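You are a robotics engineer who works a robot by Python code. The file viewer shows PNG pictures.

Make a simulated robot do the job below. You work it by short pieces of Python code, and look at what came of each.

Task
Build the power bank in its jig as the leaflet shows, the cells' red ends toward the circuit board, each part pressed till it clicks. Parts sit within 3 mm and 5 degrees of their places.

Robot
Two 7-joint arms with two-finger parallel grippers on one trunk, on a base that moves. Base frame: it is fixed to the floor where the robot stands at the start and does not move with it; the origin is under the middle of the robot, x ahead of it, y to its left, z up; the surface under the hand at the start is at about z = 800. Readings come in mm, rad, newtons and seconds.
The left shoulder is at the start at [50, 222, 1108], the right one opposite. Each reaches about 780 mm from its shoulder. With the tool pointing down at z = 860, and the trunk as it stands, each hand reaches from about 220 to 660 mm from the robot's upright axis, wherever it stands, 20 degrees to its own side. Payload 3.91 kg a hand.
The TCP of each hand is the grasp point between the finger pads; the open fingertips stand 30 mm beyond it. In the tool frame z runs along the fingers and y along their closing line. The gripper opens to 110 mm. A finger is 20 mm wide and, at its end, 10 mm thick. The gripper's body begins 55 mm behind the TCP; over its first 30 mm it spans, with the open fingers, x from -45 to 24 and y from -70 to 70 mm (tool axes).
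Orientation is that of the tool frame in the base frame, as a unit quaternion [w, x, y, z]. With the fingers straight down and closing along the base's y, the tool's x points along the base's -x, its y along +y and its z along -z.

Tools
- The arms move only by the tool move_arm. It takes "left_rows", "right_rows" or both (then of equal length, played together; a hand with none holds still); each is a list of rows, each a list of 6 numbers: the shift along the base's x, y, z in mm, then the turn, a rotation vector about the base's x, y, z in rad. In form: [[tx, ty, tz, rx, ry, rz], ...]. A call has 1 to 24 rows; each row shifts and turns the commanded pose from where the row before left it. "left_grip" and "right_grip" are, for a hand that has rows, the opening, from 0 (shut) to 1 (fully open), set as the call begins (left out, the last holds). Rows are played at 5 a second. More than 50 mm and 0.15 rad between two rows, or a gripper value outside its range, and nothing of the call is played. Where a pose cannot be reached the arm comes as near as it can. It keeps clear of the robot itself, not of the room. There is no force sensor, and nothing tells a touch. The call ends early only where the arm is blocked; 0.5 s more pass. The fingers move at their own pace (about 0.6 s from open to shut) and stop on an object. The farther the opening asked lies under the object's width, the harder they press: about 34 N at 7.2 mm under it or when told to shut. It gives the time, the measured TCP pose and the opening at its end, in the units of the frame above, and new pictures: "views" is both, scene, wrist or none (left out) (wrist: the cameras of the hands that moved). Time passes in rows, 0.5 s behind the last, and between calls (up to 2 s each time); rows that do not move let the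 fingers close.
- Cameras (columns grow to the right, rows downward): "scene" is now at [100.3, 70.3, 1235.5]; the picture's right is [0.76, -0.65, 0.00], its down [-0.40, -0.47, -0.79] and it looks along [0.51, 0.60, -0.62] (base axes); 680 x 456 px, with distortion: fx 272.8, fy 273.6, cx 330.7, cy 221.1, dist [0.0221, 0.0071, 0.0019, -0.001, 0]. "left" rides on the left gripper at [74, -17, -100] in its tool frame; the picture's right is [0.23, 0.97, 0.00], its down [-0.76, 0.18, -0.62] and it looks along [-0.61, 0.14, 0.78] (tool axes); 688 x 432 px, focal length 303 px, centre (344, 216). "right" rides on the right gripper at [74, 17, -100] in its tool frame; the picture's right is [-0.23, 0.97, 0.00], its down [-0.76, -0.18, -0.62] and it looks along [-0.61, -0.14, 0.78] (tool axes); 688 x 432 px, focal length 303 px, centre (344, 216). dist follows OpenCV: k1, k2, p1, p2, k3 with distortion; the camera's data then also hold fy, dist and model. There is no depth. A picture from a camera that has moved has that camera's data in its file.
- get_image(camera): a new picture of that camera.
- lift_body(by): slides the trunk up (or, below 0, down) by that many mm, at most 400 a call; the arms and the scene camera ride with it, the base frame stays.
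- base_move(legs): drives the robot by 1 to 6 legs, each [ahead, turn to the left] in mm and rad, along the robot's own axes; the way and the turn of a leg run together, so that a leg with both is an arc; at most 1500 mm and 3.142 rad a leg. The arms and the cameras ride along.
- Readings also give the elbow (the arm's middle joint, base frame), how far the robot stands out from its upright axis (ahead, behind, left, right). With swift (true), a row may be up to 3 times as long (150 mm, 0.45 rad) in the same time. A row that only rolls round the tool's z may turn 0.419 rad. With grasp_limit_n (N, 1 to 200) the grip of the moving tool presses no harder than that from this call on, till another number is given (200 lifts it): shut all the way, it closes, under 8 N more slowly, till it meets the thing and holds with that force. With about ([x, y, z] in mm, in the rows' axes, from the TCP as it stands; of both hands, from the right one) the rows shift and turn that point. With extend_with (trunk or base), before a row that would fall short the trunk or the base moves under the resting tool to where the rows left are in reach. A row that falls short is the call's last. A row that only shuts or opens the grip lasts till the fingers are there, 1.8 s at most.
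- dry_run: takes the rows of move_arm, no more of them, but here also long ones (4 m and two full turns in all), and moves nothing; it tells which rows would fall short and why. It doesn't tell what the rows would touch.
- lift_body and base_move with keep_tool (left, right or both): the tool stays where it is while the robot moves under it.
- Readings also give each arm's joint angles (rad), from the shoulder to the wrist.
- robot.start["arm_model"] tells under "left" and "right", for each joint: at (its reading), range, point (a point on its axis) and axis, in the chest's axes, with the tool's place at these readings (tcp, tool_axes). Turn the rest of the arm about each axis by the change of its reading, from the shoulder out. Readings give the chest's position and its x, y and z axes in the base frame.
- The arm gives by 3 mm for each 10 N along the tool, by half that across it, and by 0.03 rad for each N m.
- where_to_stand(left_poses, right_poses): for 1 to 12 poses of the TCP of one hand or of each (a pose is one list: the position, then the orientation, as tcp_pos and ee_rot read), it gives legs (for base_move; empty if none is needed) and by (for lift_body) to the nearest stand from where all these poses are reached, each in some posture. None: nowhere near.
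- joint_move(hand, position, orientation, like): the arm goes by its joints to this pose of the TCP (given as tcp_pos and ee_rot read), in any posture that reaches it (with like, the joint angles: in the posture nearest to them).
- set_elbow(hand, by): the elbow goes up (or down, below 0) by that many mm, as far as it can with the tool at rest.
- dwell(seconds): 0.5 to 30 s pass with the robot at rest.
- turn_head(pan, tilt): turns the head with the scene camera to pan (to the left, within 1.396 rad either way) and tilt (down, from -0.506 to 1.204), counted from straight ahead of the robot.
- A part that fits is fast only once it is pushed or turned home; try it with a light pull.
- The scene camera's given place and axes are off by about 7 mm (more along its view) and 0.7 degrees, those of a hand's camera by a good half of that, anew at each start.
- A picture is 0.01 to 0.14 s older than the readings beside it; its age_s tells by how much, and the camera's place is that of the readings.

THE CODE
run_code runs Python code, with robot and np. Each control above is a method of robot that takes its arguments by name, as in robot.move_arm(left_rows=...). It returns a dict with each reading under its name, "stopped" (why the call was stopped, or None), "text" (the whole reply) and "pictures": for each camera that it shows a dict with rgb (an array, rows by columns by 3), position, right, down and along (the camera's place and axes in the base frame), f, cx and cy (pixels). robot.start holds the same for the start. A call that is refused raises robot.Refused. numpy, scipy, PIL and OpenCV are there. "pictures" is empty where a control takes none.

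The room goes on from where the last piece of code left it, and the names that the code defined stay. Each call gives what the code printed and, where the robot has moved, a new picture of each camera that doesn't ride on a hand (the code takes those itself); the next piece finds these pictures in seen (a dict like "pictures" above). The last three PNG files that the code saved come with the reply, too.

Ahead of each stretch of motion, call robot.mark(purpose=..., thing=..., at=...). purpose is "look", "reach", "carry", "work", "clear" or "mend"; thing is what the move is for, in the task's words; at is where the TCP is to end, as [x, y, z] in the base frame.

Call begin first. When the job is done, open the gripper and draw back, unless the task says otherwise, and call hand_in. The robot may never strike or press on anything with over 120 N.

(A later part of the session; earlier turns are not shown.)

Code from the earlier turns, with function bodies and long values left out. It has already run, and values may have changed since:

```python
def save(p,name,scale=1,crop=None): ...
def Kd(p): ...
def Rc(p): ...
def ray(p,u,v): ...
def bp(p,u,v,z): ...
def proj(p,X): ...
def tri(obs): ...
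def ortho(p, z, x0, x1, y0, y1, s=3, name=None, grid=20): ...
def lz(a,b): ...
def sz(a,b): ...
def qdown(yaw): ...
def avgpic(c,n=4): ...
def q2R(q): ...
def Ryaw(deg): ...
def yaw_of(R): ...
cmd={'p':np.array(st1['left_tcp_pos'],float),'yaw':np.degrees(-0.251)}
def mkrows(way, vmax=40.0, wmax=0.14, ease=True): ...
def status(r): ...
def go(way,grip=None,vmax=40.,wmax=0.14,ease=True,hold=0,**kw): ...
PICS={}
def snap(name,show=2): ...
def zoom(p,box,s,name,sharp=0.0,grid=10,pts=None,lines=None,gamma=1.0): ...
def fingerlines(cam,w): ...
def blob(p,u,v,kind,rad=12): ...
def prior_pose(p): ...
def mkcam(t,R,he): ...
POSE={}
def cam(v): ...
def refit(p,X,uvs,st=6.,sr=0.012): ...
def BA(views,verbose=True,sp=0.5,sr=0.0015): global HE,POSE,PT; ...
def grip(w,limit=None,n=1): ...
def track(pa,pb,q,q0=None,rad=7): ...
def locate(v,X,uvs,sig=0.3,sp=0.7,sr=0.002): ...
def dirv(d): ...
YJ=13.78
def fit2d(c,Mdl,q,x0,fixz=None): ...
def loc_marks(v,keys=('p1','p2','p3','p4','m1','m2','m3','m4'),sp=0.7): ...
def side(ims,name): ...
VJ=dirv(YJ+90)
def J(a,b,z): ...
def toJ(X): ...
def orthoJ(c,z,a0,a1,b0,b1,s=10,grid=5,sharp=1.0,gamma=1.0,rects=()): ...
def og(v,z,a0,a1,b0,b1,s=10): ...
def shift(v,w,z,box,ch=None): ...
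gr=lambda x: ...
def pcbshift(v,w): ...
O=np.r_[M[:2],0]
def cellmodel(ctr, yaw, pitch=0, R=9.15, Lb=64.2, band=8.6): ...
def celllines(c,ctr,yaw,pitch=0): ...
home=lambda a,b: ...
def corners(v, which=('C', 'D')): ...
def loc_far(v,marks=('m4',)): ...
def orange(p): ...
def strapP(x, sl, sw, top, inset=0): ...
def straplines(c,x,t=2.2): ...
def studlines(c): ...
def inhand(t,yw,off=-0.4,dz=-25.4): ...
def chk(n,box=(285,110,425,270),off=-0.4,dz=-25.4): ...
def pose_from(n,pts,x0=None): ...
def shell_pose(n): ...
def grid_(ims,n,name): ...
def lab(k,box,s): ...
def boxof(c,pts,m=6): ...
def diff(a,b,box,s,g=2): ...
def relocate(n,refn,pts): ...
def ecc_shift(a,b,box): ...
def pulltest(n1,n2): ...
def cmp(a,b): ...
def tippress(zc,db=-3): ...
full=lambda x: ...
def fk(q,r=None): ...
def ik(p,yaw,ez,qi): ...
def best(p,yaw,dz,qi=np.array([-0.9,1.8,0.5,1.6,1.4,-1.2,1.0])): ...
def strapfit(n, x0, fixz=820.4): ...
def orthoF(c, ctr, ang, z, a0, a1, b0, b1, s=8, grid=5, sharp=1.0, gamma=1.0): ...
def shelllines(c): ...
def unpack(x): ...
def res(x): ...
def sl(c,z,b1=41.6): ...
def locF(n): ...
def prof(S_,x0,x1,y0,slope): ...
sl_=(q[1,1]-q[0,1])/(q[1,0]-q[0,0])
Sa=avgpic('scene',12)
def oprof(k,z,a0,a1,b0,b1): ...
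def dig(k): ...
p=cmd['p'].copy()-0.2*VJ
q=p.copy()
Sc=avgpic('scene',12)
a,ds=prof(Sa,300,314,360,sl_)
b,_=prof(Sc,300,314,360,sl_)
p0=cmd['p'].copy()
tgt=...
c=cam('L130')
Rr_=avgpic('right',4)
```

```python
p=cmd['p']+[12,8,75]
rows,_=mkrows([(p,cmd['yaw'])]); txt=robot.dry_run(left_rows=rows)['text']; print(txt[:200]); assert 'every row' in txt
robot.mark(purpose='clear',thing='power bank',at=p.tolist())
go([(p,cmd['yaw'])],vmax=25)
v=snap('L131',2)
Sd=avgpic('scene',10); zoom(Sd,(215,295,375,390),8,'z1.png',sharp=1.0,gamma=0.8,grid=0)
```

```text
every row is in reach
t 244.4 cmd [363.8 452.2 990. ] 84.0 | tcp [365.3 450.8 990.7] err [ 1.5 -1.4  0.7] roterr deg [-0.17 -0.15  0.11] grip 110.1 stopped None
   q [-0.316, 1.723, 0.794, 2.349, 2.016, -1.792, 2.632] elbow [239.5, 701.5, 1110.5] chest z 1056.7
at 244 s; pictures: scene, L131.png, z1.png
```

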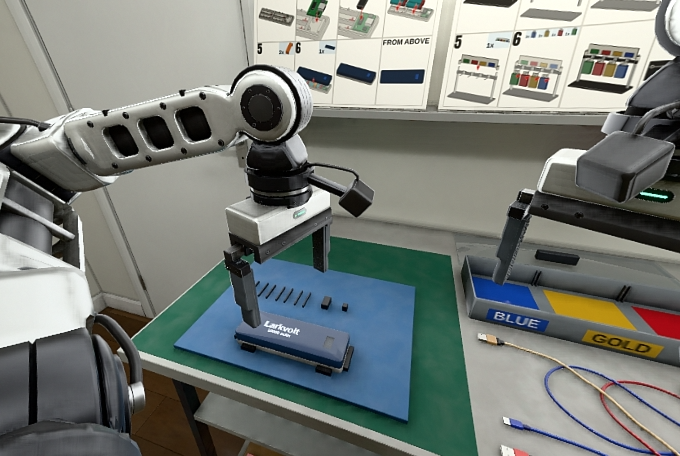

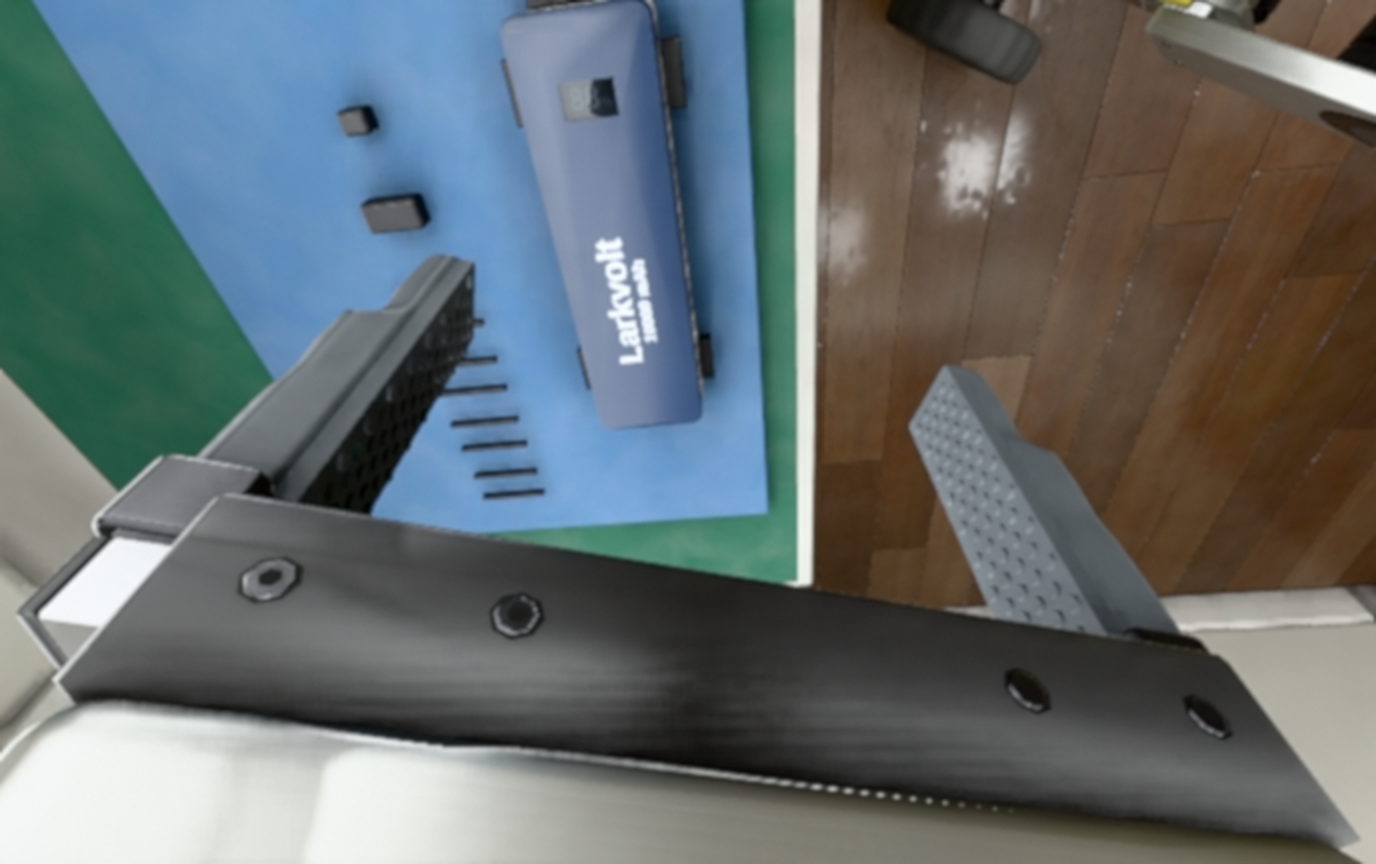

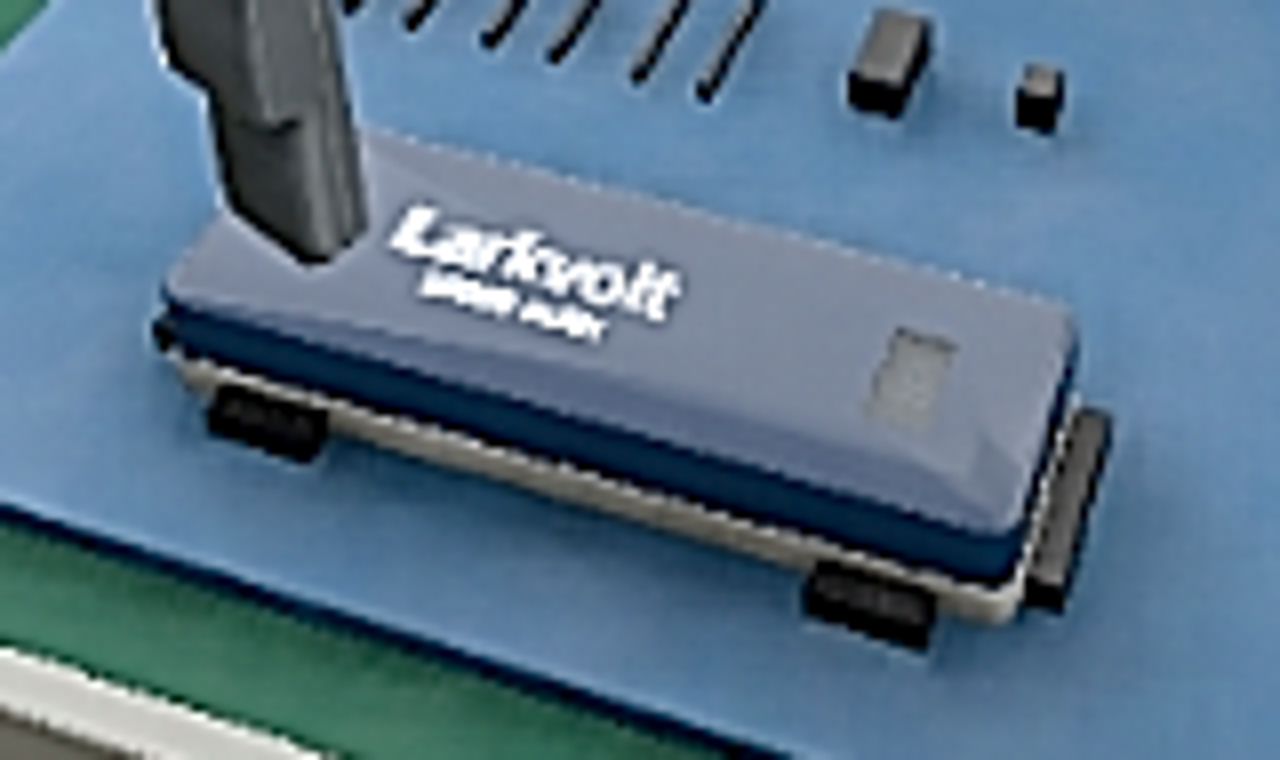

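Request:
hand_in()

```text
Handed in.
```

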